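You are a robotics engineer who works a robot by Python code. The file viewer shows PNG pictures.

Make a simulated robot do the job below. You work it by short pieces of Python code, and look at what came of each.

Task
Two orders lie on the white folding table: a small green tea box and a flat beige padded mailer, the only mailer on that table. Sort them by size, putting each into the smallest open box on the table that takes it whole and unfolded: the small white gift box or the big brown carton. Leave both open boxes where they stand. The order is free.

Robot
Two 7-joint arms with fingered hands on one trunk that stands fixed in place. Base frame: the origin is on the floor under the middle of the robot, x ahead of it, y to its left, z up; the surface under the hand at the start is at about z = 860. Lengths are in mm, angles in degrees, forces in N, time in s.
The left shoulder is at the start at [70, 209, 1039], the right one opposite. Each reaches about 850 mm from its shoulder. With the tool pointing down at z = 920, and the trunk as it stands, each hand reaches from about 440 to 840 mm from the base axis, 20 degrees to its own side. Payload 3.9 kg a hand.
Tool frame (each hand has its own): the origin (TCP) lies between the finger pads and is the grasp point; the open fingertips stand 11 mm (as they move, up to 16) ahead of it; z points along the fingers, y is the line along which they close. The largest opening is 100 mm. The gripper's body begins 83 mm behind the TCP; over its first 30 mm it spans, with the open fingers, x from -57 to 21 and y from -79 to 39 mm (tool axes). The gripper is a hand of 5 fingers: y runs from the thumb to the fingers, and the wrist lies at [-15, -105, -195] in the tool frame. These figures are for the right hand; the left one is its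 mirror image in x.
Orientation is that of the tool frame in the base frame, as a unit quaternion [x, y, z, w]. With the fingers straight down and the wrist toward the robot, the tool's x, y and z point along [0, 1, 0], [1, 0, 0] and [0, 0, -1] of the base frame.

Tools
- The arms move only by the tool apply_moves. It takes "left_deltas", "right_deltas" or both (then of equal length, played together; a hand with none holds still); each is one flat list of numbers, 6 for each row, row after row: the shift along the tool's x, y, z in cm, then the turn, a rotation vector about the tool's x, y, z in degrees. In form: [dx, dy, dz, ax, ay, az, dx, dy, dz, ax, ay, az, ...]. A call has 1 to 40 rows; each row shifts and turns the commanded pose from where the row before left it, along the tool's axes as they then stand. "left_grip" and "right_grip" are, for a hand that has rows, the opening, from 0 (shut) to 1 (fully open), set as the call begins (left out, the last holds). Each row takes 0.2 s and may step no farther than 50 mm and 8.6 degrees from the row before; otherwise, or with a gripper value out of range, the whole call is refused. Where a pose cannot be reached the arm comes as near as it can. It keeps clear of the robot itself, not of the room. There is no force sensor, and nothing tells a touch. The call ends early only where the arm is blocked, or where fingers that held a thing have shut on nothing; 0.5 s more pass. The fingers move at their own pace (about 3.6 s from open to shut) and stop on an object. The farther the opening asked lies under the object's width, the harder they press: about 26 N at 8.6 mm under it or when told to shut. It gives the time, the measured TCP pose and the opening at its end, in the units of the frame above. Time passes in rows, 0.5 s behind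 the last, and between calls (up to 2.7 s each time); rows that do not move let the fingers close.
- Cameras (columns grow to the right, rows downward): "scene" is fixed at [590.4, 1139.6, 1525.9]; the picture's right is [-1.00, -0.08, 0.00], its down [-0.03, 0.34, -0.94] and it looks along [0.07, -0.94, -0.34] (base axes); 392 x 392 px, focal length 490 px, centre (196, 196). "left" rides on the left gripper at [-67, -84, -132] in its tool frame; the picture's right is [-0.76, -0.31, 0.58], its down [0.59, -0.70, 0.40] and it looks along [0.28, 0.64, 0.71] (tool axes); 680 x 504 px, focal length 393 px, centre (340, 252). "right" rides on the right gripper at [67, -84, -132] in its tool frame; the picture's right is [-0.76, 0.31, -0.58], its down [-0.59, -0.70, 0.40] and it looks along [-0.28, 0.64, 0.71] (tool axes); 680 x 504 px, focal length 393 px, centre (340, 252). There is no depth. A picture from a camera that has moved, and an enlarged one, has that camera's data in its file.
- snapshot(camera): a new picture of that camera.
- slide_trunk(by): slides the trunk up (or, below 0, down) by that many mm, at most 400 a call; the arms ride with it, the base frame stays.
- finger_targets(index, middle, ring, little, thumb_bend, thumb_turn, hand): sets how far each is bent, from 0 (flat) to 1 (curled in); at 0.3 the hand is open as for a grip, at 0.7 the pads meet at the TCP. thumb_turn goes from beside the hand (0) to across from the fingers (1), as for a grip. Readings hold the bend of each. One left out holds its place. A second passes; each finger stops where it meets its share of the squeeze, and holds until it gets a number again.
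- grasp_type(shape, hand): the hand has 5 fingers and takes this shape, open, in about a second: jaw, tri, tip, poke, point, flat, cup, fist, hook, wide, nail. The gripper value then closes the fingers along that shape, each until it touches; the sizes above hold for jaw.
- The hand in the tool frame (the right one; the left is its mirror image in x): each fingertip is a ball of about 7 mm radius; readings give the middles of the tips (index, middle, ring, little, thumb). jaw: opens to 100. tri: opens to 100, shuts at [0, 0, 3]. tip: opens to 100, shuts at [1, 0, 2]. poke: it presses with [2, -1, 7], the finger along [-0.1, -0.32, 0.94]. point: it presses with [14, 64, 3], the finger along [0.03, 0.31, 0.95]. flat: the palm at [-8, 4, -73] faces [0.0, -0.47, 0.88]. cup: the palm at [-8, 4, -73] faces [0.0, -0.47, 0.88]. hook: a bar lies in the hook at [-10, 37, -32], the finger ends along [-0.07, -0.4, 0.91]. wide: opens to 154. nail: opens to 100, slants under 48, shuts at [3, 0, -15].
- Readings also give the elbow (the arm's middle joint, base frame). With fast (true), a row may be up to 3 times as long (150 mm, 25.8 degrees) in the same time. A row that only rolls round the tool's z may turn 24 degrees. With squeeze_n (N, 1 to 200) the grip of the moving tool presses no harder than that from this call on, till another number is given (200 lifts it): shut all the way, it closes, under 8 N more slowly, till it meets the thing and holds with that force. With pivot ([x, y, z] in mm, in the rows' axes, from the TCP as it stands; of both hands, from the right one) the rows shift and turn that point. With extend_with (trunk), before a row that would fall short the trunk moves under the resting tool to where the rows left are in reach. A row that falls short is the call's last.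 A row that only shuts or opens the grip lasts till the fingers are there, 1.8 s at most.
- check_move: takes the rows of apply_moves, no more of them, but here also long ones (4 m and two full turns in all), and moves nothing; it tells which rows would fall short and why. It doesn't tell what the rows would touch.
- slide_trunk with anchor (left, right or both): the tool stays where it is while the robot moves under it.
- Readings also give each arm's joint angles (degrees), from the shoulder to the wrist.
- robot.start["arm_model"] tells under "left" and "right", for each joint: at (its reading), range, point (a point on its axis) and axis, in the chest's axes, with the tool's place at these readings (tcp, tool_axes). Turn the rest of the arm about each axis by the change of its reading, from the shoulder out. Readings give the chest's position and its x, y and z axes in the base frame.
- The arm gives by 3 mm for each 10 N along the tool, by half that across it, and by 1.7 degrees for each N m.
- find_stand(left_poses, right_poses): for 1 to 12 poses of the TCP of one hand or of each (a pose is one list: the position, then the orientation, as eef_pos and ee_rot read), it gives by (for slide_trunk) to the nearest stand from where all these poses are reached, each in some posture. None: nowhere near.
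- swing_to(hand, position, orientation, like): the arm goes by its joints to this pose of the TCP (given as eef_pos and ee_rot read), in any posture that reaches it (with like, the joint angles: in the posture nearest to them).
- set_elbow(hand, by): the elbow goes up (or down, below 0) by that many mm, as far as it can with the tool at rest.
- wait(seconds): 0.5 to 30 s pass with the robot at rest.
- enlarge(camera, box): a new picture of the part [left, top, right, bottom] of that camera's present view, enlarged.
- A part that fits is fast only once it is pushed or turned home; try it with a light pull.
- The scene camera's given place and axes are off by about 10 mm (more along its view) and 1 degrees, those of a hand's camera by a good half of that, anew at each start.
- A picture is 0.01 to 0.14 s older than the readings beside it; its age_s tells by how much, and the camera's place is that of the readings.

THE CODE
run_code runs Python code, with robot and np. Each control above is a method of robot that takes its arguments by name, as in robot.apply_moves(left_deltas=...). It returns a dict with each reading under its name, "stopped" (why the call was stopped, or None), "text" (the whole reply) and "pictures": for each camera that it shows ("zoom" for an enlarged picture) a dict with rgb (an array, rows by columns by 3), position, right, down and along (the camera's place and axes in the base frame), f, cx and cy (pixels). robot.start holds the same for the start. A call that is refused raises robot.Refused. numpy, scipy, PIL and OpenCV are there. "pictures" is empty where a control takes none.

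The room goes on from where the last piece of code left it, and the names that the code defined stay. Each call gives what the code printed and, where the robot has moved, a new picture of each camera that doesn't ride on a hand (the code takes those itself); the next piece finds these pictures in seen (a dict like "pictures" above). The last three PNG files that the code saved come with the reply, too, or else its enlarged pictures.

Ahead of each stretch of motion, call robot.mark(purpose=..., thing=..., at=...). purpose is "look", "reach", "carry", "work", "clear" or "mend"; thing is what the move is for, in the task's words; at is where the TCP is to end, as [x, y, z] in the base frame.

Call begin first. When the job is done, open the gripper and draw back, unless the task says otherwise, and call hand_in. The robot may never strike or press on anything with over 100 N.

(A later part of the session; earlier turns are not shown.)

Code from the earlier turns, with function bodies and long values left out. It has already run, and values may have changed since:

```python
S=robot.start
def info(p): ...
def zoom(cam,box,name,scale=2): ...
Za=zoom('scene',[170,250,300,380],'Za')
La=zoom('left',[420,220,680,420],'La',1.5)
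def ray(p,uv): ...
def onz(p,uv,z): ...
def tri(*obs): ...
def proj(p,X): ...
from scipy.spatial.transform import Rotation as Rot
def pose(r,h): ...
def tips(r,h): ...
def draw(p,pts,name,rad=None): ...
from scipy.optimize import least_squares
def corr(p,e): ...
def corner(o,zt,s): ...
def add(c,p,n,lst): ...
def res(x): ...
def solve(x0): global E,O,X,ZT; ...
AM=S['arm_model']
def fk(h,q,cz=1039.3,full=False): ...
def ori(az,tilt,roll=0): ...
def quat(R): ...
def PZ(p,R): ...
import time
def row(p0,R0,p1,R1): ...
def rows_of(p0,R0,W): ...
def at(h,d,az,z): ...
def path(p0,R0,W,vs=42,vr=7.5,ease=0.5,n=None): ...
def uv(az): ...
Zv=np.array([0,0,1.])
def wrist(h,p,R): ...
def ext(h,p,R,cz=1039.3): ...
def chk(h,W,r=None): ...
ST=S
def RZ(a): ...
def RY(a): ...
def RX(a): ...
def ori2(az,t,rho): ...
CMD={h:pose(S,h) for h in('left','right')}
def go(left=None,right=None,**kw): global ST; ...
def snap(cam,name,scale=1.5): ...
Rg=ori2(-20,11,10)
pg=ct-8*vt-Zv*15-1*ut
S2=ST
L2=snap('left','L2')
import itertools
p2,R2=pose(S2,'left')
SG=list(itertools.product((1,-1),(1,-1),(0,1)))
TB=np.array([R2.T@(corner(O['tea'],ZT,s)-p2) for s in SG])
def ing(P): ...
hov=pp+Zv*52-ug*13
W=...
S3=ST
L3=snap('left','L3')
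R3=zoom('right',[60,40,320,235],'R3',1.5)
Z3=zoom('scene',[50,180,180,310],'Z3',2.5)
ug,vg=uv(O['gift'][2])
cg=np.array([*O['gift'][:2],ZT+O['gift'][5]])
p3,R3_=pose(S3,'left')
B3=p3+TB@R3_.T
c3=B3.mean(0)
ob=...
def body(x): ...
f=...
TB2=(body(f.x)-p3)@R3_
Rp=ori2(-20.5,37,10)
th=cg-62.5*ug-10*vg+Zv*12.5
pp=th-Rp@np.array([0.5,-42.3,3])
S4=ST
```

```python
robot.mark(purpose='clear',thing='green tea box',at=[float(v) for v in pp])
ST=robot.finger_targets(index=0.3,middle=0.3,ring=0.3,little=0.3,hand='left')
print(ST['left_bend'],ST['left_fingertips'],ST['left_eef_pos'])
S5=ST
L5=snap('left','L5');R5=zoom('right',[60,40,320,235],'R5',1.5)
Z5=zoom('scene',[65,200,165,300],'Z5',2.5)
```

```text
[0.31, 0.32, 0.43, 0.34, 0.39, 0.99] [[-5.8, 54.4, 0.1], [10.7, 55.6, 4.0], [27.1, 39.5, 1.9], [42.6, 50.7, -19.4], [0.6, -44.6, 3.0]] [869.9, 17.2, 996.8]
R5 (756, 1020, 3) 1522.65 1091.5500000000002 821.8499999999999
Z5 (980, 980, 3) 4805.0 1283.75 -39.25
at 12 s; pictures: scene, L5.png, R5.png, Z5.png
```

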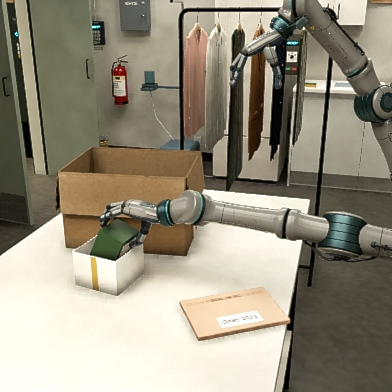

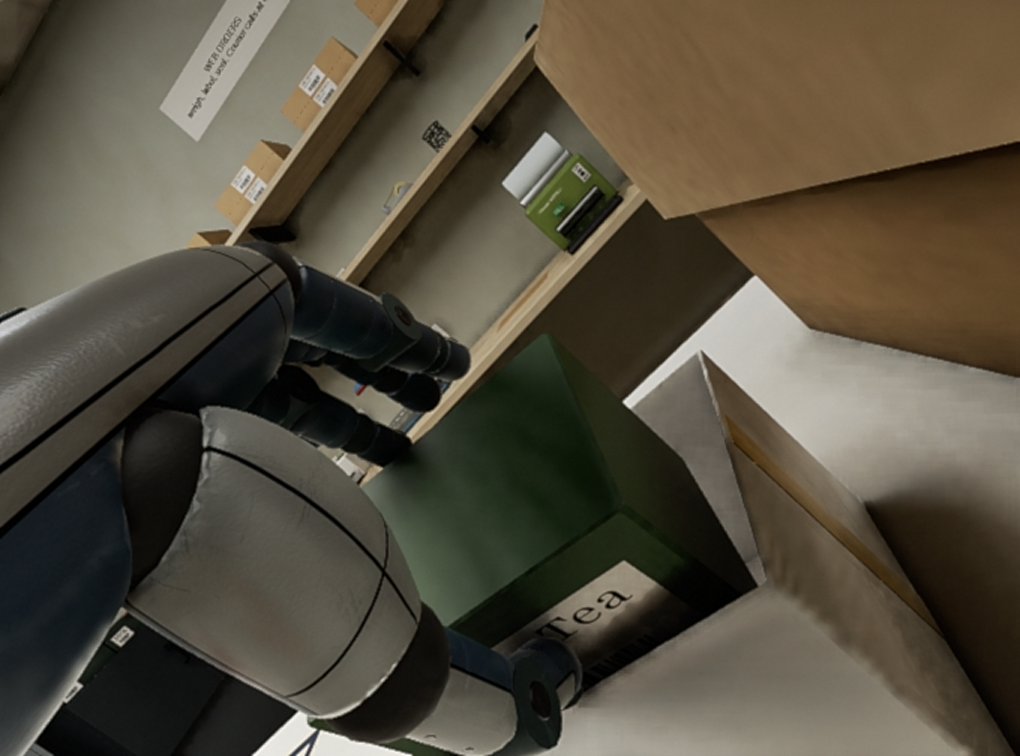

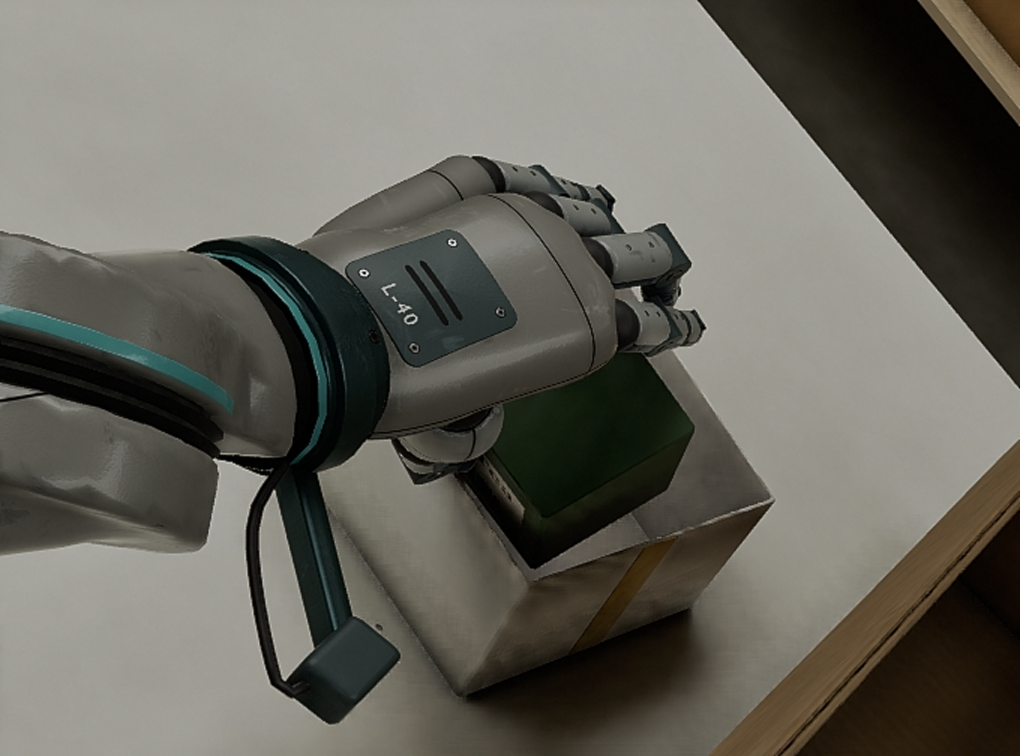

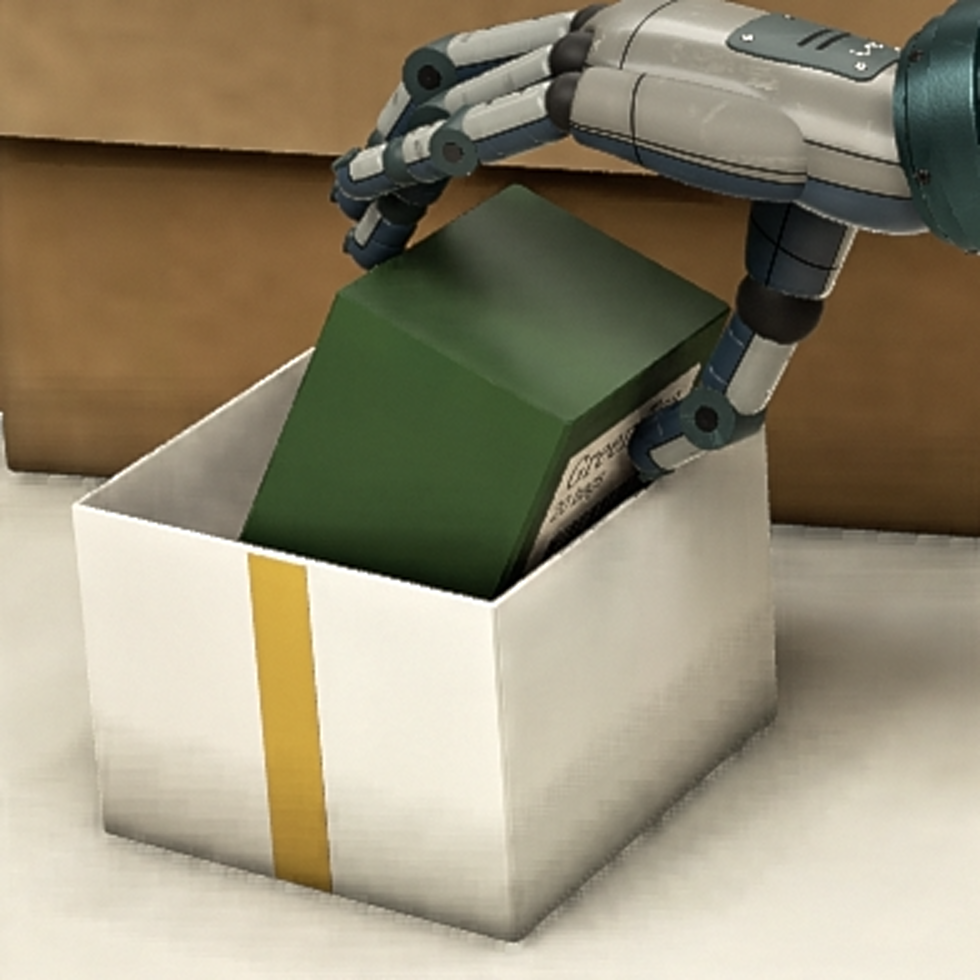

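```python
r=robot.snapshot(camera='left');print(r['text'])
L5=snap('left','L5')
Z5=zoom('scene',[65,200,165,300],'Z5',2.5)
```

```text
taken
Z5 (980, 980, 3) 4805.0 1283.75 -39.25
at 12 s; pictures: L5.png, Z5.png
```

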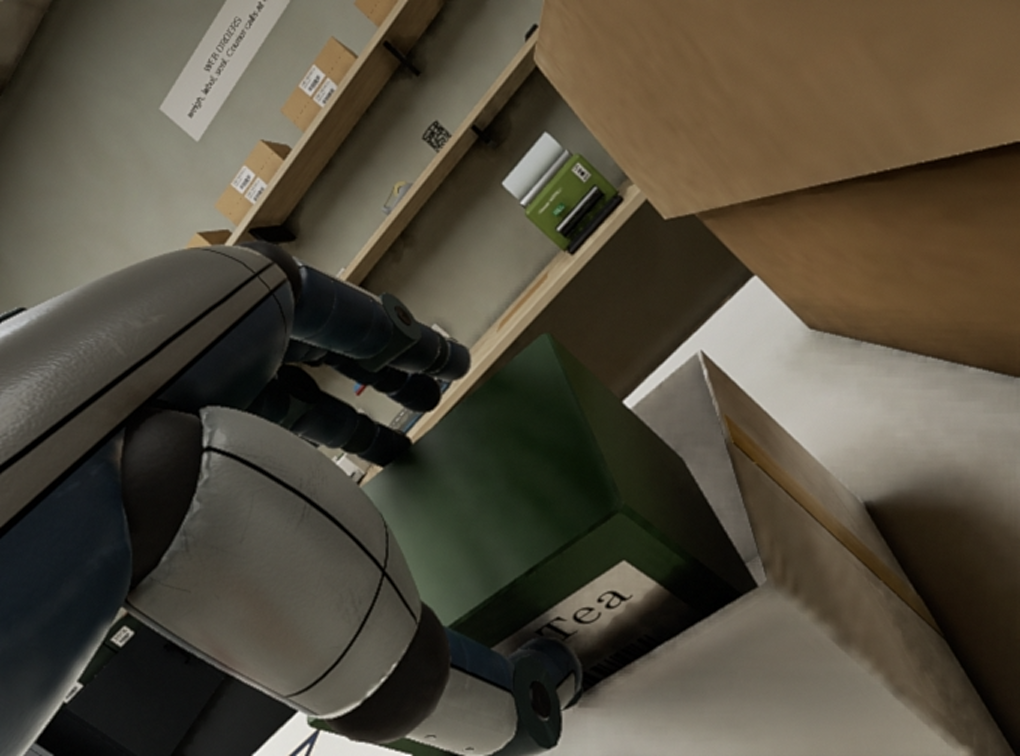

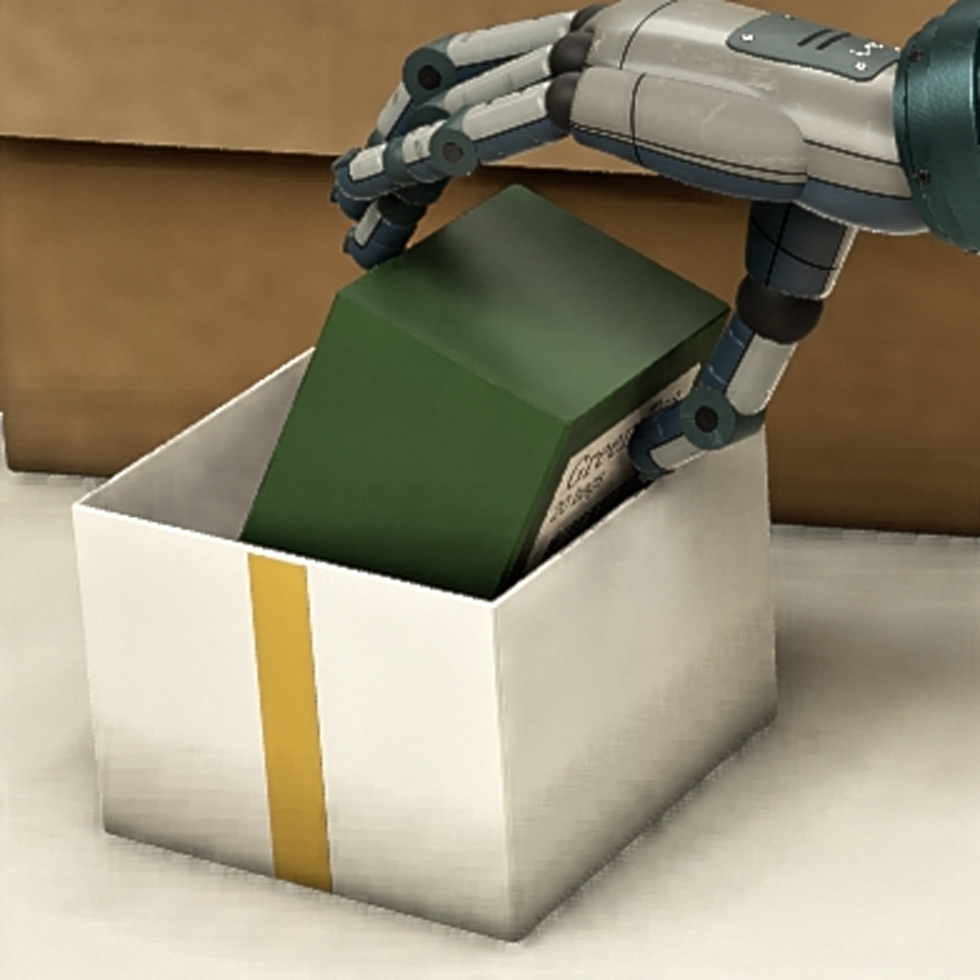

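```python
p5,R5_=pose(S5,'left');B3=p5+TB2@R5_.T;c3=B3.mean(0)
ob=[(0,Z5,(1,1,1),(336,293)),(0,Z5,(-1,1,1),(567,422)),(0,Z5,(1,-1,1),(514,183)),(0,Z5,(-1,-1,1),(730,310)),
(1,L5,(1,-1,1),(546,333)),(1,L5,(-1,-1,1),(621,507)),(1,L5,(1,-1,0),(682,460)),
(2,R5,(1,-1,1),(695,427)),(2,R5,(-1,-1,1),(539,519)),(2,R5,(-1,-1,0),(531,569)),(2,R5,(1,-1,0),(667,489))]
f=least_squares(lambda x:np.concatenate([(proj(corr(p,E[c]),body(x)[SG.index(s)])-u)/p['f']*1000 for c,p,s,u in ob]),np.zeros(6))
print(f.x,f.fun);print(np.c_[SG,ing(body(f.x))]);print(ing(tips(S5,'left')))
```

```text
[-0.72  1.93 -1.27  5.16  2.32  5.58] [ 0.78 -0.24  0.16  0.9   1.24 -0.32  0.68 -0.97 -0.05 -0.59  0.05  0.53  0.47  0.68 -0.92  0.26  2.41 -1.87  1.12 -0.29  0.17 -0.85]
[[  1.     1.     0.    17.22  60.17  -3.82]
 [  1.     1.     1.   -12.87  48.67  69.34]
 [  1.    -1.     0.    29.69 -37.5  -14.05]
 [  1.    -1.     1.    -0.4  -49.01  59.12]
 [ -1.     1.     0.   -45.03  54.99 -30.24]
 [ -1.     1.     1.   -75.12  43.49  42.93]
 [ -1.    -1.     0.   -32.55 -42.69 -40.46]
 [ -1.    -1.     1.   -62.64 -54.19  32.7 ]]
[[ 12.53 -14.9   71.65]
 [ 13.85   2.04  71.51]
 [ -2.18  17.59  65.69]
 [ -7.59  29.21  91.29]
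 [-65.67  -9.42  10.78]]
at 12 s; pictures: none, as the robot has not moved
```

```python
pr=pp-3*vg+Zv*1.5
robot.mark(purpose='clear',thing='green tea box',at=[float(v) for v in pr])
go(left=[(pr,Rp)]*3,left_grip=1.0)
print(ST['left_bend'],ST['left_fingertips'])
S6=ST
L6=snap('left','L6');R6=zoom('right',[60,40,320,235],'R6',1.5)
Z6=zoom('scene',[65,200,165,300],'Z6',2.5)
```

```text
left pos [868.5  12.8 999.7] err [-1.25 -0.48  0.99] [-0.28  0.01  0.18] w 100.1 q [102.2, -1.6, 59.0, 25.4, -89.0, -20.5, 36.4] elbow [352.8, 171.4, 1083.9]
t 13.3 stopped None chest [0.6, -0.7, 1039.0]
[0.3, 0.3, 0.32, 0.3, 0.27, 0.98] [[-5.7, 55.4, -0.6], [11.5, 56.7, 4.0], [26.6, 54.0, 1.5], [42.7, 54.5, -21.5], [0.0, -58.1, 4.0]]
R6 (756, 1020, 3) 1522.65 1091.5500000000002 821.8499999999999
Z6 (980, 980, 3) 4805.0 1283.75 -39.25
at 13 s; pictures: scene, L6.png, R6.png, Z6.png
```

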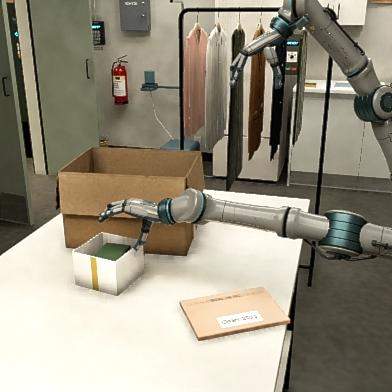

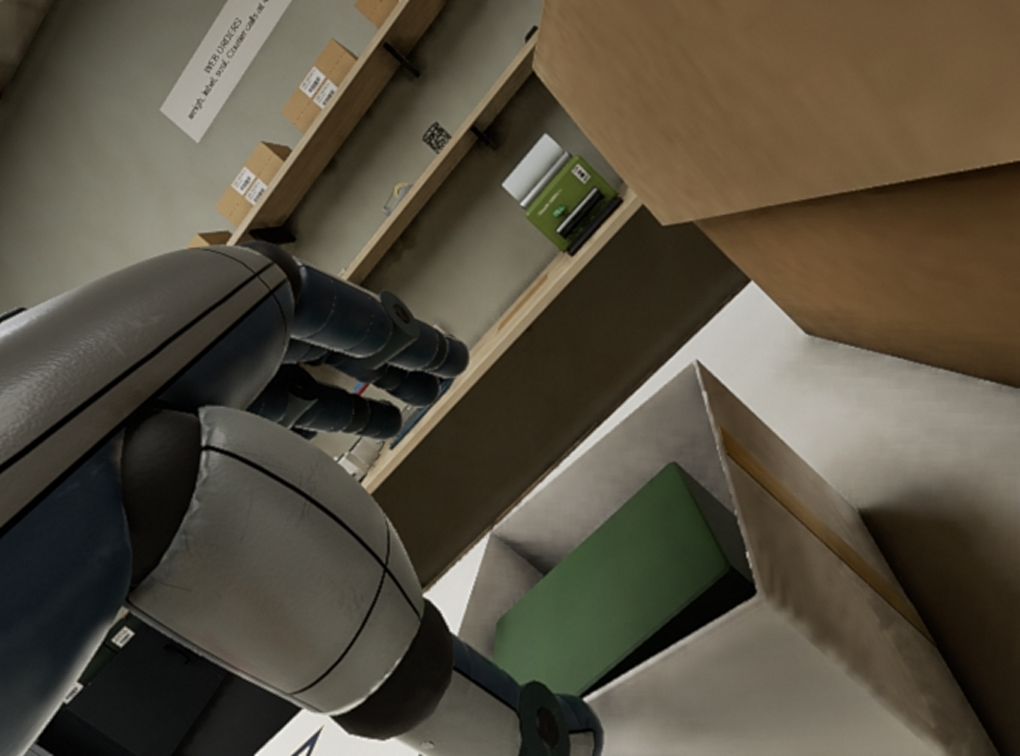

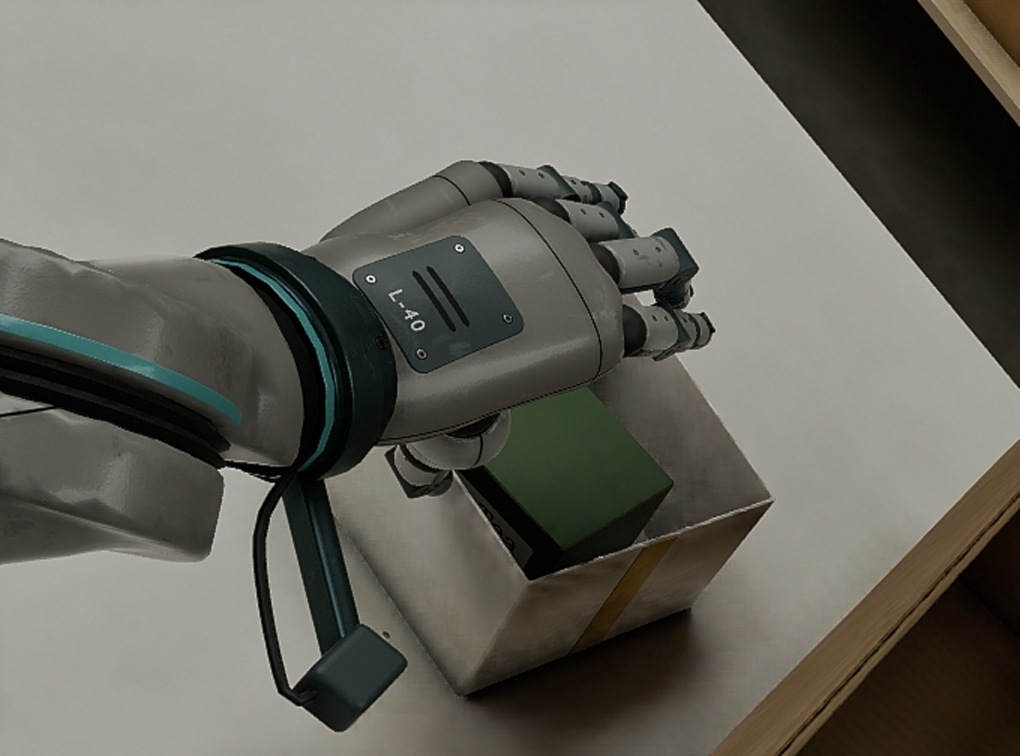

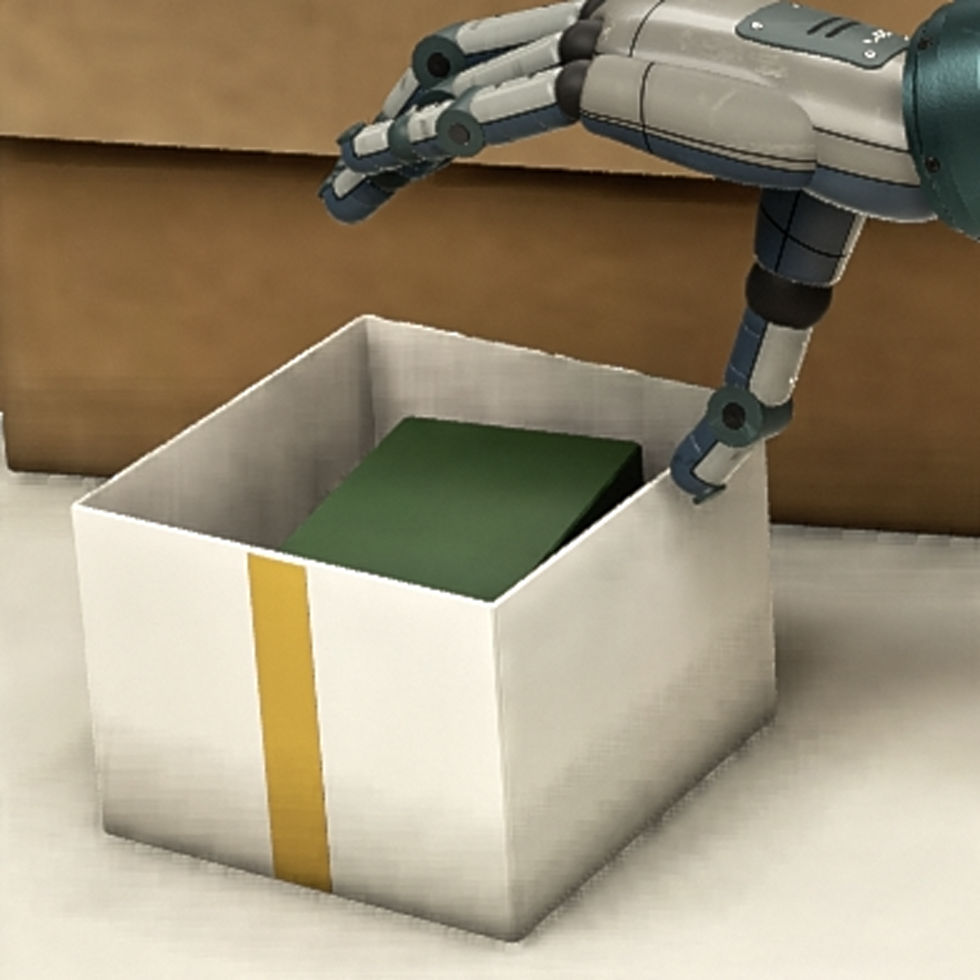

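```python
um,vm=uv(O['mail'][2]);cm=np.array([*O['mail'][:2],861.0])
uc,vc=uv(O['cart'][2]);cc=np.array([*O['cart'][:2],0.])
def fromw(w,R,h='right'): return (np.array(w,float)-R@np.array([15 if h=='left' else -15,-105.2,-195]),R)
def dn(W,d=140): return [(np.array(p)-Zv*d,R) for p,R in W]
for az in[21,32]:
  for t in[75,85]:
    Rm=ori(az,t);pm=cm-(100+81)*um+Zv*5.5;prem=pm-55*uv(az)[0]
    W1=[fromw((400,-150,1350),ori(8,20)),fromw((350,-110,1120),ori(14,45)),(prem+[40,-15,100],ori(az,t-8)),(prem,Rm)]
    W2=[(pm,Rm),(pm+[10,0,70],Rm),([480,-120,1100],ori(5,t)),([600,-220,1230],ori(-4,t)),fromw(cc-235*uc+Zv*1200,ori(-4,55)),fromw(cc-197*uc+Zv*1180,ori(-4,25)),fromw(cc-197*uc+Zv*1195,ori(-4,10))]
    print(az,t,[round(ext('right',*w)) for w in dn(W1+W2)],chk('right',dn(W1+W2)))
```

```text
21 75 [376, 303, 316, 419, 442, 391, 242, 314, 586, 623, 624] right hand would fall short: row 3, 4, 5, 6, 7, 8, 9, 10 (row 3: joint 5, 7 at its end (1 is at the shoulder); short by 31.0 mm and 4.0 degrees; another posture of the arm reaches the last pose; with extend_with the robot looks for a place from which the rows are in reach)
21 85 [376, 303, 348, 456, 478, 425, 273, 328, 586, 623, 624] right hand would fall short: row 3, 4, 5, 6, 7, 8, 9, 10 (row 3: joint 5, 7 at its end (1 is at the shoulder); short by 91.0 mm and 15.0 degrees; another posture of the arm reaches the last pose; with extend_with the robot looks for a place from which the rows are in reach)
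32 75 [376, 303, 306, 408, 434, 382, 242, 314, 586, 623, 624] right hand would fall short: row 3, 4, 5, 6, 7, 8, 9, 10 (row 3: joint 5, 7 at its end (1 is at the shoulder); short by 120.0 mm and 18.0 degrees; another posture of the arm reaches the last pose; with extend_with the robot looks for a place from which the rows are in reach)
32 85 [376, 303, 340, 446, 472, 418, 273, 328, 586, 623, 624] right hand would fall short: row 3, 4, 5, 6, 7, 8, 9, 10 (row 3: joint 5, 7 at its end (1 is at the shoulder); short by 136.0 mm and 26.0 degrees; another posture of the arm reaches the last pose; with extend_with the robot looks for a place from which the rows are in reach)
at 13 s; pictures: scene
```

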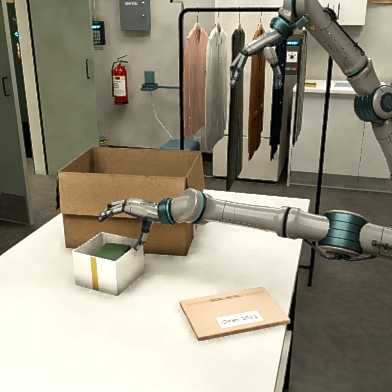

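```python
def rv(a,th):
    K=np.array([[0,-a[2],a[1]],[a[2],0,-a[0]],[-a[1],a[0],0]]);return np.eye(3)+np.sin(th)*K+(1-np.cos(th))*K@K
MM={h:(np.array(AM[h]['point']),np.array(AM[h]['axis'])/np.linalg.norm(AM[h]['axis'],axis=1)[:,None],np.array(AM[h]['at']),np.array(AM[h]['tcp']),np.array(AM[h]['tool_axes']).T,np.array(AM[h]['range'])) for h in AM}
def fk(h,q,cz=1039.3,full=False):
    PT,AX,A0,TC,TA,_=MM[h];R=np.eye(3);t=np.array([0,0,cz]);pts=[]
    for i in range(7):
        pts.append(R@PT[i]+t);Ri=rv(AX[i],np.radians(q[i]-A0[i]));t=t+R@(PT[i]-Ri@PT[i]);R=R@Ri
    return (R@TC+t,R@TA,np.array(pts)) if full else (R@TC+t,R@TA)
def swiv(h,pts):
    n=pts[5]-pts[1];n/=np.linalg.norm(n);d=-Zv+n*n[2];d/=np.linalg.norm(d);o=np.cross(d,n)*(1 if h=='right' else -1)
    e=pts[3]-pts[1];return np.degrees(np.arctan2(e@o,e@d))
def ik(h,p,R,sw,q0,cz):
    def f(q):
        P,RR,pts=fk(h,q,cz,True)
        return np.r_[(P-p)/3,(RR-R).ravel()*40,(swiv(h,pts)-sw)*.5]
    s=least_squares(f,q0,method='lm');return s.x,s.cost
wrap=lambda q:(q+180)%360-180
for cz in[1039,1179]:
 for az,t in[(21,80),(21,65),(0,80),(40,80),(60,80)]:
  Rm=ori(az,t)
  for sw in[20,50]:
    for q0 in([20,20,40,110,-100,-50,100],[20,20,40,110,60,50,-60]):
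        q,c=ik('right',pm,Rm,sw,np.array(q0,float),cz);print(cz,az,t,sw,wrap(q).round(),round(c,2),fk('right',q,cz,True)[2][3].round())
print(swiv('right',fk('right',AM['right']['at'],full=True)[2]),swiv('left',fk('left',ST['left_joint angles'],full=True)[2]),swiv('left',fk('left',S['left_joint angles'],full=True)[2]))
```

```text
1039 21 80 20 [-176.  153.  -66.  123.   92.  -58.  117.] 0.0 [ 101. -317.  772.]
1039 21 80 20 [   4.   27.  114.  123. -119.   58.  -94.] 0.0 [ 101. -317.  772.]
1039 21 80 50 [-144.  148.  -93.  123.  121.  -88.  125.] 0.0 [ 220. -338.  827.]
1039 21 80 50 [  36.   32.   87.  123. -111.   88. -107.] 0.0 [ 220. -338.  827.]
1039 21 65 20 [-175.  153.  -66.  133.  122.  -59.   92.] 0.0 [ 107. -317.  773.]
1039 21 65 20 [   5.   27.  114.  133.  -90.   59. -120.] 0.0 [ 107. -317.  773.]
1039 21 65 50 [  38.   22.  -91. -111.   91.   83. -108.] 0.0 [ 229. -342.  837.]
1039 21 65 50 [  38.   33.   89.  133.  -89.   89. -120.] 0.0 [ 229. -342.  837.]
1039 0 80 20 [-167.  165.  -78.  114.  108.  -92.  112.] 0.0 [ 139. -258.  762.]
1039 0 80 20 [-165.  176.  102.  -92.   50.   94. -114.] 0.0 [ 139. -258.  762.]
1039 0 80 50 [-140.  164.  -99.  114. -124.  125. -139.] 0.0 [ 251. -261.  819.]
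1039 0 80 50 [  40.   16.   81.  114.  143. -125.  128.] 0.0 [ 251. -261.  819.]
1039 40 80 20 [173. 151. -48. 125.  56. -27. 147.] 0.0 [  60. -331.  777.]
1039 40 80 20 [  -7.   29.  132.  125. -138.   27.  -47.] 0.0 [  60. -331.  777.]
1039 40 80 50 [-156.  137.  -77.  125.   96.  -54.  137.] 0.0 [ 171. -383.  831.]
1039 40 80 50 [  24.   43.  103.  125. -113.   54.  -72.] 0.0 [ 171. -383.  831.]
1039 60 80 20 [ 171.  156.  -32.  121.  -23.  -30. -120.] 0.0 [  54. -310.  768.]
1039 60 80 20 [  -9.   24.  148.  121.  -23.  -30. -120.] 0.0 [  54. -310.  768.]
1039 60 80 50 [  15.   44.  122.  121.   46.  -32. -175.] 0.0 [ 143. -389.  824.]
1039 60 80 50 [  15.   44.  122.  121. -151.   32.  -11.] 0.0 [ 143. -389.  824.]
1179 21 80 20 [   3.   23.  110.   97. -140.   72.  -75.] 0.0 [  96. -297.  904.]
1179 21 80 20 [   3.   23.  110.   97. -140.   72.  -75.] 0.0 [  96. -297.  904.]
1179 21 80 50 [  29.   26.   81.   97. -126.   97.  -91.] 0.0 [ 200. -307.  939.]
1179 21 80 50 [  29.   26.   81.   97. -126.   97.  -91.] 0.0 [ 200. -307.  939.]
1179 21 65 20 [   3.   28.  110.  110. -114.   61.  -90.] 0.0 [  94. -318.  912.]
1179 21 65 20 [   3.   28.  110.  110. -114.   61.  -90.] 0.0 [  94. -318.  912.]
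1179 21 65 50 [ 33.  30.  81. 110. 128. -89. 133.] 0.0 [ 208. -328.  954.]
1179 21 65 50 [  33.   30.   81.  110. -104.   89.  -99.] 0.0 [ 208. -328.  954.]
1179 0 80 20 [  11.   12.   99.   88. -138.  103. -106.] 0.0 [ 128. -242.  897.]
1179 0 80 20 [  11.   12.   99.   88. -138.  103. -106.] 0.0 [ 128. -242.  897.]
1179 0 80 50 [  33.   11.   74.   88.  145. -132.  153.] 0.0 [ 221. -236.  933.]
1179 0 80 50 [  33.   11.   74.   88. -131.  132. -123.] 0.0 [ 221. -236.  933.]
1179 40 80 20 [ -6.  25. 128.  99.  41. -50. 175.] 0.0 [  62. -310.  908.]
1179 40 80 20 [ -6.  25. 128.  99.  41. -50. 175.] 0.0 [  62. -310.  908.]
1179 40 80 50 [  20.   35.   97.   99. -137.   68.  -56.] 0.0 [ 161. -348.  942.]
1179 40 80 50 [  20.   35.   97.   99. -137.   68.  -56.] 0.0 [ 161. -348.  942.]
1179 60 80 20 [  -7.   20.  143.   95.   -3.  -53. -134.] 0.0 [  59. -291.  902.]
1179 60 80 20 [ -7.  20. 143.  95. 149.  53.  18.] 0.0 [  59. -291.  902.]
1179 60 80 50 [  13.   35.  115.   95.   39.  -55. -162.] 0.0 [ 140. -352.  937.]
1179 60 80 50 [  13.   35.  115.   95.   39.  -55. -162.] 0.0 [ 140. -352.  937.]
154.89678353972113 123.00757908370078 113.48295713440837
at 13 s; pictures: none, as the robot has not moved
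```

```python
CZ=1179.
Rm=ori(25,78);pm=cm-(100+81)*um+Zv*5.5;prem=pm-55*uv(25)[0]
qs=np.array(ST['right_joint angles'])
for tgt,R in[(prem+[15,-10,130],ori(25,72)),(prem,Rm)]:
  q1,c=ik('right',tgt,R,30,np.array([3,23,110,97,-140,72,-75.]),CZ);print(tgt,q1.round(),c)
  for s in np.linspace(0,1,11):
    P,RR,pts=fk('right',qs+(q1-qs)*s,CZ,True);a=fk('right',qs,CZ)[0];d=(tgt-a)/np.linalg.norm(tgt-a)
    print('  ',P.round(),round(np.linalg.norm(np.cross(P-a,d))),pts[5].round(),pts[3].round())
W2=path(prem,Rm,[(pm,Rm),(pm+[15,0,70],Rm),([540,-100,1090],ori(0,75)),([660,-220,1210],ori(-8,72)),fromw(cc-235*uc+Zv*1215,ori(-6,50)),fromw(cc-197*uc+Zv*1180,ori(-4,25)),fromw(cc-197*uc+Zv*1195,ori(-4,10))])
q=q1
for p,R in W2:
    q,c=ik('right',p,R,35,q,CZ);print(p.round(),q.round(),round(c,1),fk('right',q,CZ,True)[2][3].round())
```

```text
[375.78  54.79 996.5 ] [   9.   42.  106.  135. -107.   64. -101.] 5.795997332535932e-07
   [ 535. -154. 1490.] 0 [ 431. -175. 1685.] [ 208. -213. 1434.]
   [ 628. -123. 1329.] 138 [ 563. -161. 1538.] [ 266. -229. 1391.]
   [ 663.  -81. 1158.] 226 [ 629. -136. 1371.] [ 311. -246. 1335.]
   [ 646.  -29. 1003.] 259 [ 634. -107. 1211.] [ 340. -262. 1270.]
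   [592.  32. 885.] 243 [ 592.  -76. 1079.] [ 350. -279. 1201.]
   [521.  95. 817.] 194 [521. -50. 985.] [ 342. -296. 1133.]
   [453. 149. 801.] 136 [439. -31. 929.] [ 317. -313. 1071.]
   [405. 181. 829.] 100 [359. -22. 907.] [ 278. -331. 1018.]
   [382. 177. 883.] 85 [289. -23. 909.] [ 228. -348.  980.]
   [377. 133. 944.] 57 [231. -33. 927.] [ 171. -365.  957.]
   [376.  55. 997.] 0 [185. -51. 957.] [ 113. -381.  951.]
[360.78  64.79 866.5 ] [  11.   35.   95.  106. -135.   82.  -82.] 5.795997332381067e-07
   [ 535. -154. 1490.] 0 [ 431. -175. 1685.] [ 208. -213. 1434.]
   [ 639. -134. 1347.] 140 [ 558. -166. 1551.] [ 266. -226. 1392.]
   [ 700. -109. 1186.] 243 [ 632. -150. 1394.] [ 311. -239. 1336.]
   [ 715.  -73. 1029.] 302 [ 654. -129. 1235.] [ 341. -252. 1272.]
   [691. -26. 892.] 315 [ 630. -107. 1090.] [ 353. -265. 1203.]
   [638.  31. 794.] 288 [572. -85. 971.] [ 348. -278. 1134.]
   [569.  87. 742.] 235 [493. -65. 884.] [ 325. -292. 1070.]
   [501. 129. 736.] 173 [406. -50. 828.] [ 288. -306. 1014.]
   [444. 142. 767.] 117 [321. -40. 800.] [ 238. -320.  971.]
   [399. 120. 816.] 64 [242. -36. 794.] [ 181. -334.  942.]
   [361.  65. 867.] 0 [174. -39. 804.] [ 119. -348.  930.]
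[379.  74. 866.] [  15.   33.   94.  104. -132.   82.  -82.] 0.0 [ 138. -339.  929.]
[408.  88. 866.] [  14.   29.   98.  100. -131.   77.  -78.] 0.0 [ 140. -322.  922.]
[420.  88. 902.] [  14.   30.  102.  106. -126.   71.  -80.] 0.0 [ 141. -329.  925.]
[427.  88. 942.] [  15.   32.  105.  113. -120.   66.  -85.] 0.0 [ 143. -335.  929.]
[443.  73. 975.] [  14.   33.  110.  119. -113.   63.  -89.] 0.0 [ 141. -342.  932.]
[ 459.   45. 1000.] [  12.   34.  115.  123. -108.   62.  -94.] 0.0 [ 134. -350.  934.]
[ 476.   14. 1020.] [   9.   36.  121.  127. -104.   61.  -99.] 0.0 [ 126. -356.  936.]
[ 492.  -18. 1038.] [   7.   36.  128.  130.  -99.   60. -103.] 0.0 [ 118. -360.  937.]
[ 509.  -50. 1056.] [   5.   36.  134.  132.  -94.   59. -107.] 0.0 [ 112. -361.  936.]
[ 527.  -81. 1075.] [   4.   35.  141.  133.  -87.   57. -112.] 0.0 [ 111. -360.  935.]
[ 546. -108. 1098.] [   5.   34.  147.  133.  -79.   55. -117.] 0.0 [ 116. -357.  935.]
[ 565. -133. 1124.] [   7.   33.  153.  133.  -69.   53. -123.] 0.0 [ 128. -354.  935.]
[ 584. -156. 1151.] [  11.   32.  157.  132.  -60.   52. -130.] 0.0 [ 145. -352.  939.]
[ 604. -179. 1177.] [  16.   32.  161.  130.  -52.   52. -135.] 0.0 [ 166. -352.  946.]
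[ 629. -201. 1200.] [  22.   32.  163.  125.  -45.   52. -140.] 0.0 [ 190. -352.  958.]
[ 662. -221. 1210.] [  28.   31.  163.  118.  -40.   51. -141.] 0.0 [ 213. -351.  971.]
[ 701. -233. 1208.] [  34.   30.  162.  109.  -37.   49. -142.] 0.0 [ 236. -346.  985.]
[ 740. -243. 1205.] [  41.   29.  160.  100.  -33.   46. -142.] 0.0 [ 258. -340. 1002.]
[ 779. -251. 1200.] [  48.   28.  157.   89.  -28.   42. -144.] 0.0 [ 281. -332. 1023.]
[ 818. -258. 1193.] [  55.   25.  155.   77.  -21.   38. -146.] 0.0 [ 303. -321. 1049.]
[ 857. -265. 1182.] [  64.   22.  152.   61.  -11.   35. -152.] 0.0 [ 326. -305. 1084.]
[ 871. -267. 1163.] [  69.   20.  150.   52.   -1.   37. -162.] 0.0 [ 337. -295. 1106.]
[ 870. -265. 1126.] [  70.   19.  150.   48.    4.   41. -168.] 0.0 [ 339. -289. 1110.]
[ 870. -262. 1086.] [  72.   17.  149.   41.    9.   43. -174.] 0.0 [ 344. -280. 1117.]
[ 870. -260. 1053.] [  77.   14.  147.   29.   14.   44. -180.] 0.0 [ 352. -261. 1139.]
[ 861. -258. 1035.] [  86.    9.  139.   11.   27.   44. -187.] 0.0 [ 359. -233. 1181.]
[ 843. -257. 1025.] [  82.   11.  146.   19.   16.   56. -189.] 0.0 [ 357. -246. 1165.]
[ 829. -257. 1021.] [  81.   12.  147.   24.   14.   63. -190.] 0.0 [ 355. -254. 1156.]
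at 13 s; pictures: none, as the robot has not moved
```

```python
rng=np.random.default_rng(0)
def chain(x):
    wx,wy,wz,a1,t1,a2,t2,az,t=x
    Rm=ori(az,t);prem=pm-55*uv(az)[0]
    return [fromw((wx,wy,wz),ori(a1,t1)),(prem+[50,-10,110],ori(a2,t2)),(prem,Rm),(pm,Rm)]
good=[];t0=time.time();n=0
while time.time()-t0<50:
    x=rng.uniform([380,-200,1050,0,40,15,60,20,72],[560,-50,1400,60,100,55,90,40,85]);n+=1
    c=chk('right',dn(chain(x)))
    if c.startswith('every'): good.append(x)
print(n,len(good));print(np.array(good).round()[:50])
```

```text
52 5
[[ 548.  -78. 1051.   51.   42.   44.   65.   37.   79.]
 [ 535. -163. 1099.   40.   83.   22.   72.   38.   79.]
 [ 484. -171. 1234.   31.   45.   54.   77.   20.   82.]
 [ 397. -113. 1119.   48.   69.   55.   65.   39.   82.]
 [ 515. -187. 1199.   24.   52.   53.   63.   20.   76.]]
at 13 s; pictures: scene
```

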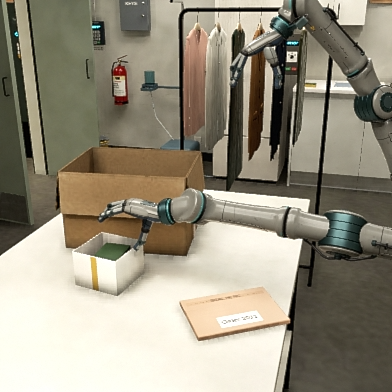

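```python
def tail(Rm): return [(pm+[15,0,70],Rm),([560,-80,1090],ori(0,75)),([680,-220,1210],ori(-10,72)),fromw(cc-235*uc+30*vc+Zv*1215,ori(-15,50)),fromw(cc-197*uc+50*vc+Zv*1180,ori(-15,25))]
for x in good:
    C=chain(x);print(x.round(),chk('right',dn(C+tail(C[-1][1])))[:150])
Rm=ori(25,78);prem=pm-55*uv(25)[0];hi=prem+[25,-10,100]
out=[]
for k in range(500):
    x=rng.uniform([250,-220,950,0,50,20],[520,-50,1300,50,100,80])
    p,R=fromw(x[:3],ori(x[3],x[4]))
    if ext('right',p,R,CZ)<290 or p[2]<1020: continue
    q1,c=ik('right',p,R,x[5],np.array([30,30,100,110,-90,50,-75.]),CZ)
    if c>.1 or q1[5]<25 or (q1<MM['right'][5][:,0]+10).any() or (q1>MM['right'][5][:,1]-10).any(): continue
    F=[fk('right',qs+(q1-qs)*s,CZ) for s in np.linspace(0,1,15)]
    P=np.array([a for a,b in F]);d=(P[-1]-P[0])/np.linalg.norm(P[-1]-P[0])
    dev=np.linalg.norm(np.cross(P-P[0],d),axis=1).max();dip=P[-1,2]-P[:,2].min()
    rr=Rot.from_matrix([b for a,b in F]+[Rm]);ang=np.degrees((rr[:-1].inv()*rr[1:]).magnitude()).sum()
    ln=np.linalg.norm(np.diff(np.vstack([P,hi]),axis=0),axis=1).sum()
    out.append(np.r_[ln+2*ang,ln,ang,dev,dip,x,p,q1])
out=np.array(out);out=out[np.argsort(out[:,0])]
np.set_printoptions(linewidth=220);print(out[:14].round().astype(int))
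```

```text
[ 548.  -78. 1051.   51.   42.   44.   65.   37.   79.] every row is in reach
[ 535. -163. 1099.   40.   83.   22.   72.   38.   79.] every row is in reach
[ 484. -171. 1234.   31.   45.   54.   77.   20.   82.] every row is in reach
[ 397. -113. 1119.   48.   69.   55.   65.   39.   82.] every row is in reach
[ 515. -187. 1199.   24.   52.   53.   63.   20.   76.] every row is in reach
[[1150  845  152   86    0  455 -129 1185   35   60   76  626   12 1180   71   49  112  114   -9   31 -109]
 [1159  853  153  100    0  399 -115 1234   29   60   78  585    6 1228   78   51  112  124   -7   50 -117]
 [1172  861  156   95    3  413 -132 1241   33   62   76  592    0 1244   75   52  116  122   -2   41 -117]
 [1184  885  149   79   17  409  -59 1091   34   58   70  584   78 1078   59   40  107  117  -34   44 -106]
 [1189  866  161  105   19  393 -196 1287   35   68   78  565  -58 1310   79   65  122  126    9   30 -114]
 [1197  899  149  127    0  428 -130 1096   18   52   79  631  -49 1059   65   52  103  118  -29   54 -106]
 [1207  917  145  136   42  326  -87 1052   21   59   73  527    6 1041   54   51   99  132  -55   69 -106]
 [1220  943  138  103   90  405 -201 1041   40   69   76  565  -50 1069   39   62  121  121  -88   26  -43]
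 [1223  879  172  154    0  408 -152 1263   28   54   73  596  -37 1235   72   54  124  123   11   50 -135]
 [1226  974  126  124   52  491  -83  997   46   70   75  633   84 1031   59   35  100   93  -99   31  -34]
 [1229  892  169   77    6  386  -57 1261   47   59   70  525  116 1252   74   36  120  121   11   43 -133]
 [1242  951  146  124   99  388 -135 1035   41   72   71  542   20 1074   44   53  113  122  -80   32  -60]
 [1246  968  139   83   79  397 -116 1164   19   78   79  593  -32 1227   71   53  106  126  -51   61  -96]
 [1248  976  136   56   72  434  -77 1152   26   76   73  621   30 1206   68   41  109  115  -49   51  -94]]
at 13 s; pictures: scene
```

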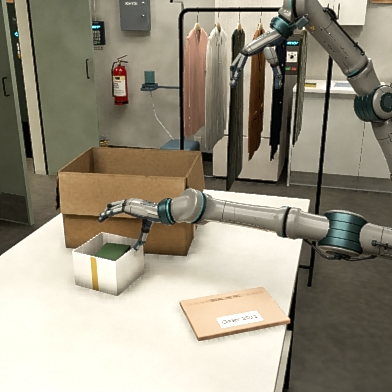

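```python
FT=np.array(ST['left_fingertips'])
Rs=ori(O['mail'][2],-10)
mid=cm+(109.5+7+9)*um+Zv*9.0
ps=mid-Rs@FT[1]
pe=ps-(9+100)*um
W=path(*CMD['left'],[(pr+[-32,16,18],Rp),([715,140,975],ori(8,6)),(ps+[4,0,30],Rs),(ps,Rs)],vs=36,vr=7)
for p,R in W:
    g=ing(p+FT@R.T);d=np.linalg.norm(np.maximum(np.c_[np.abs(g[:,:2])-65,g[:,2]],0),axis=1)-7
    print(p.round(),d.min().round(),(p+FT@R.T)[:,2].min().round(1))
Wp=path(ps,Rs,[(pe,Rs)],vs=14)
print(chk('left',W+[(pe,Rs),(pe+[0,10,50],Rs),([520,380,980],ori(10,0))]))
robot.mark(purpose='reach',thing='padded mailer',at=[float(v) for v in ps])
go(left=W)
S7=ST;print(tips(ST,'left'),ST['left_fingertips'])
L7=snap('left','L7');Z7=zoom('scene',[155,255,255,355],'Z7',2.5)
```

```text
[ 856.   20. 1008.] 21.0 970.4
[ 833.   33. 1017.] 49.0 978.6
[ 805.   55. 1013.] 79.0 977.7
[ 783.   76. 1008.] 71.0 976.1
[ 767.   94. 1001.] 70.0 974.5
[752. 109. 994.] 73.0 972.6
[737. 124. 987.] 82.0 970.0
[719. 138. 977.] 97.0 966.0
[699. 149. 965.] 118.0 959.7
[679. 159. 951.] 142.0 943.2
[659. 168. 929.] 167.0 915.9
[650. 169. 902.] 176.0 887.9
[649. 169. 884.] 178.0 870.0
every row is in reach
left pos [646.9 169.6 884.9] err [-1.89  0.37  1.11] [-0.21 -0.13  0.17] w 100.2 q [124.7, 29.5, 47.5, 81.9, -61.7, -72.0, 87.6] elbow [293.5, 333.9, 1169.1]
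t 16.3 stopped None chest [0.9, -0.7, 1039.6]
[[700.34 183.31 875.12]
 [693.96 200.56 871.11]
 [689.1  214.79 875.18]
 [684.51 230.49 896.47]
 [593.05 148.28 891.01]] [[-6.9, 55.6, 0.2], [11.5, 56.7, 4.0], [26.5, 56.7, -0.2], [42.7, 54.5, -21.5], [0.0, -58.1, 4.0]]
Z7 (980, 980, 3) 4805.0 401.75 -578.25
at 16 s; pictures: scene, L7.png, Z7.png
```

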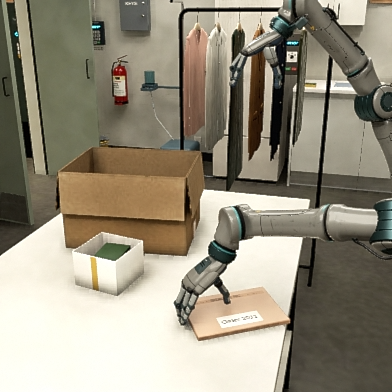

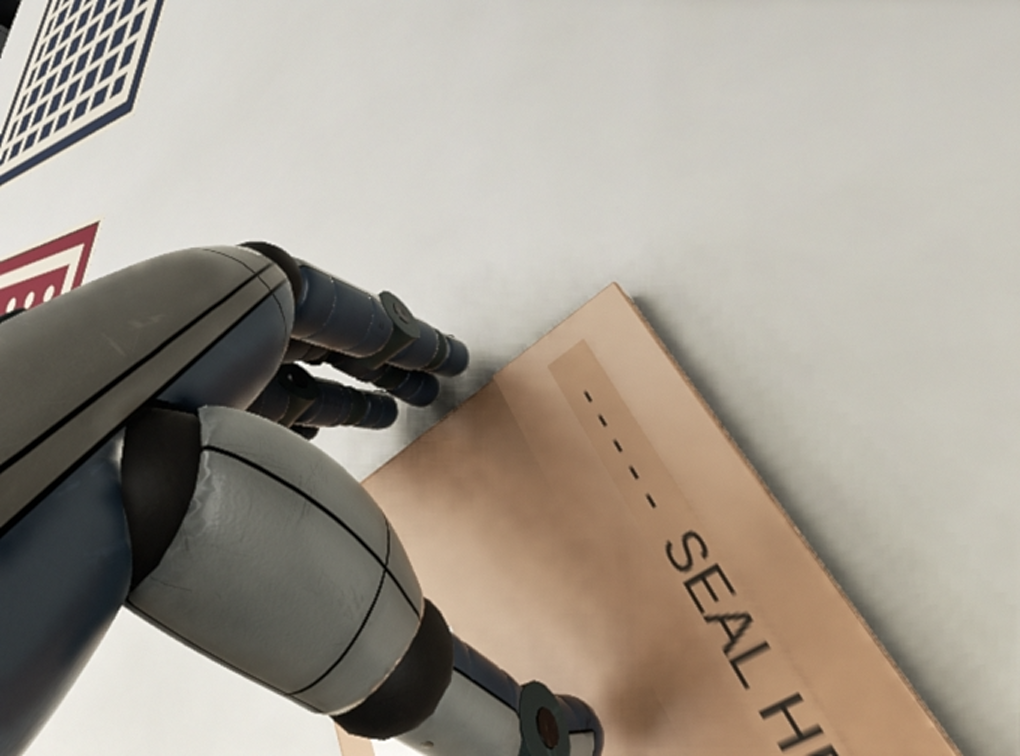

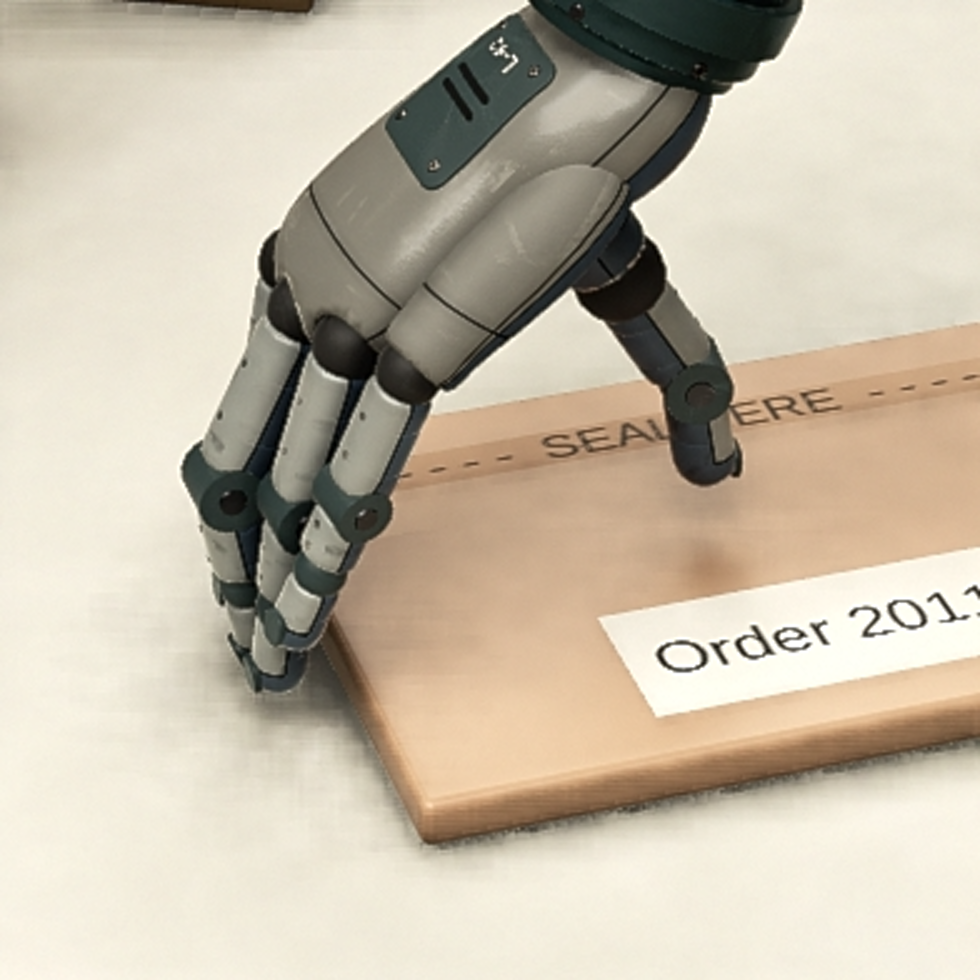

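```python
print(tri((corr(L7,E[1]),(615,282)),(corr(Za,E[0]),(58,307)),(corr(La,E[1]),(343,48))))
pe=ps-(8+99)*um-Zv*1.0
Wp=path(ps,Rs,[(ps-6*um-Zv*1.0,Rs),(pe,Rs)],vs=14)
robot.mark(purpose='work',thing='padded mailer',at=[float(v) for v in pe])
go(left=Wp)
S8=ST;print(tips(ST,'left'),ST['left_fingertips'])
L8=snap('left','L8');Z8=zoom('scene',[200,230,350,380],'Z8',2.5)
```

```text
(array([707.9, 125.3, 872.3]), [0.1, 0.2, 0.1])
left pos [549.7 130.6 883.2] err [0.5  0.49 0.41] [-0.22 -0.14  0.08] w 100.2 q [136.3, 33.5, 44.5, 106.9, -65.2, -73.3, 105.8] elbow [258.9, 351.4, 1203.7]
t 18.7 stopped None chest [0.6, -0.7, 1039.2]
[[603.16 144.22 873.42]
 [596.81 161.48 869.41]
 [591.98 175.72 873.48]
 [587.41 191.43 894.77]
 [495.81 109.37 889.3 ]] [[-6.9, 55.6, 0.2], [11.5, 56.7, 4.0], [26.5, 56.7, -0.2], [42.7, 54.5, -21.5], [0.0, -58.1, 4.0]]
Z8 (980, 980, 3) 3203.25 -26.25 -222.25
at 19 s; pictures: scene, L8.png, Z8.png
```

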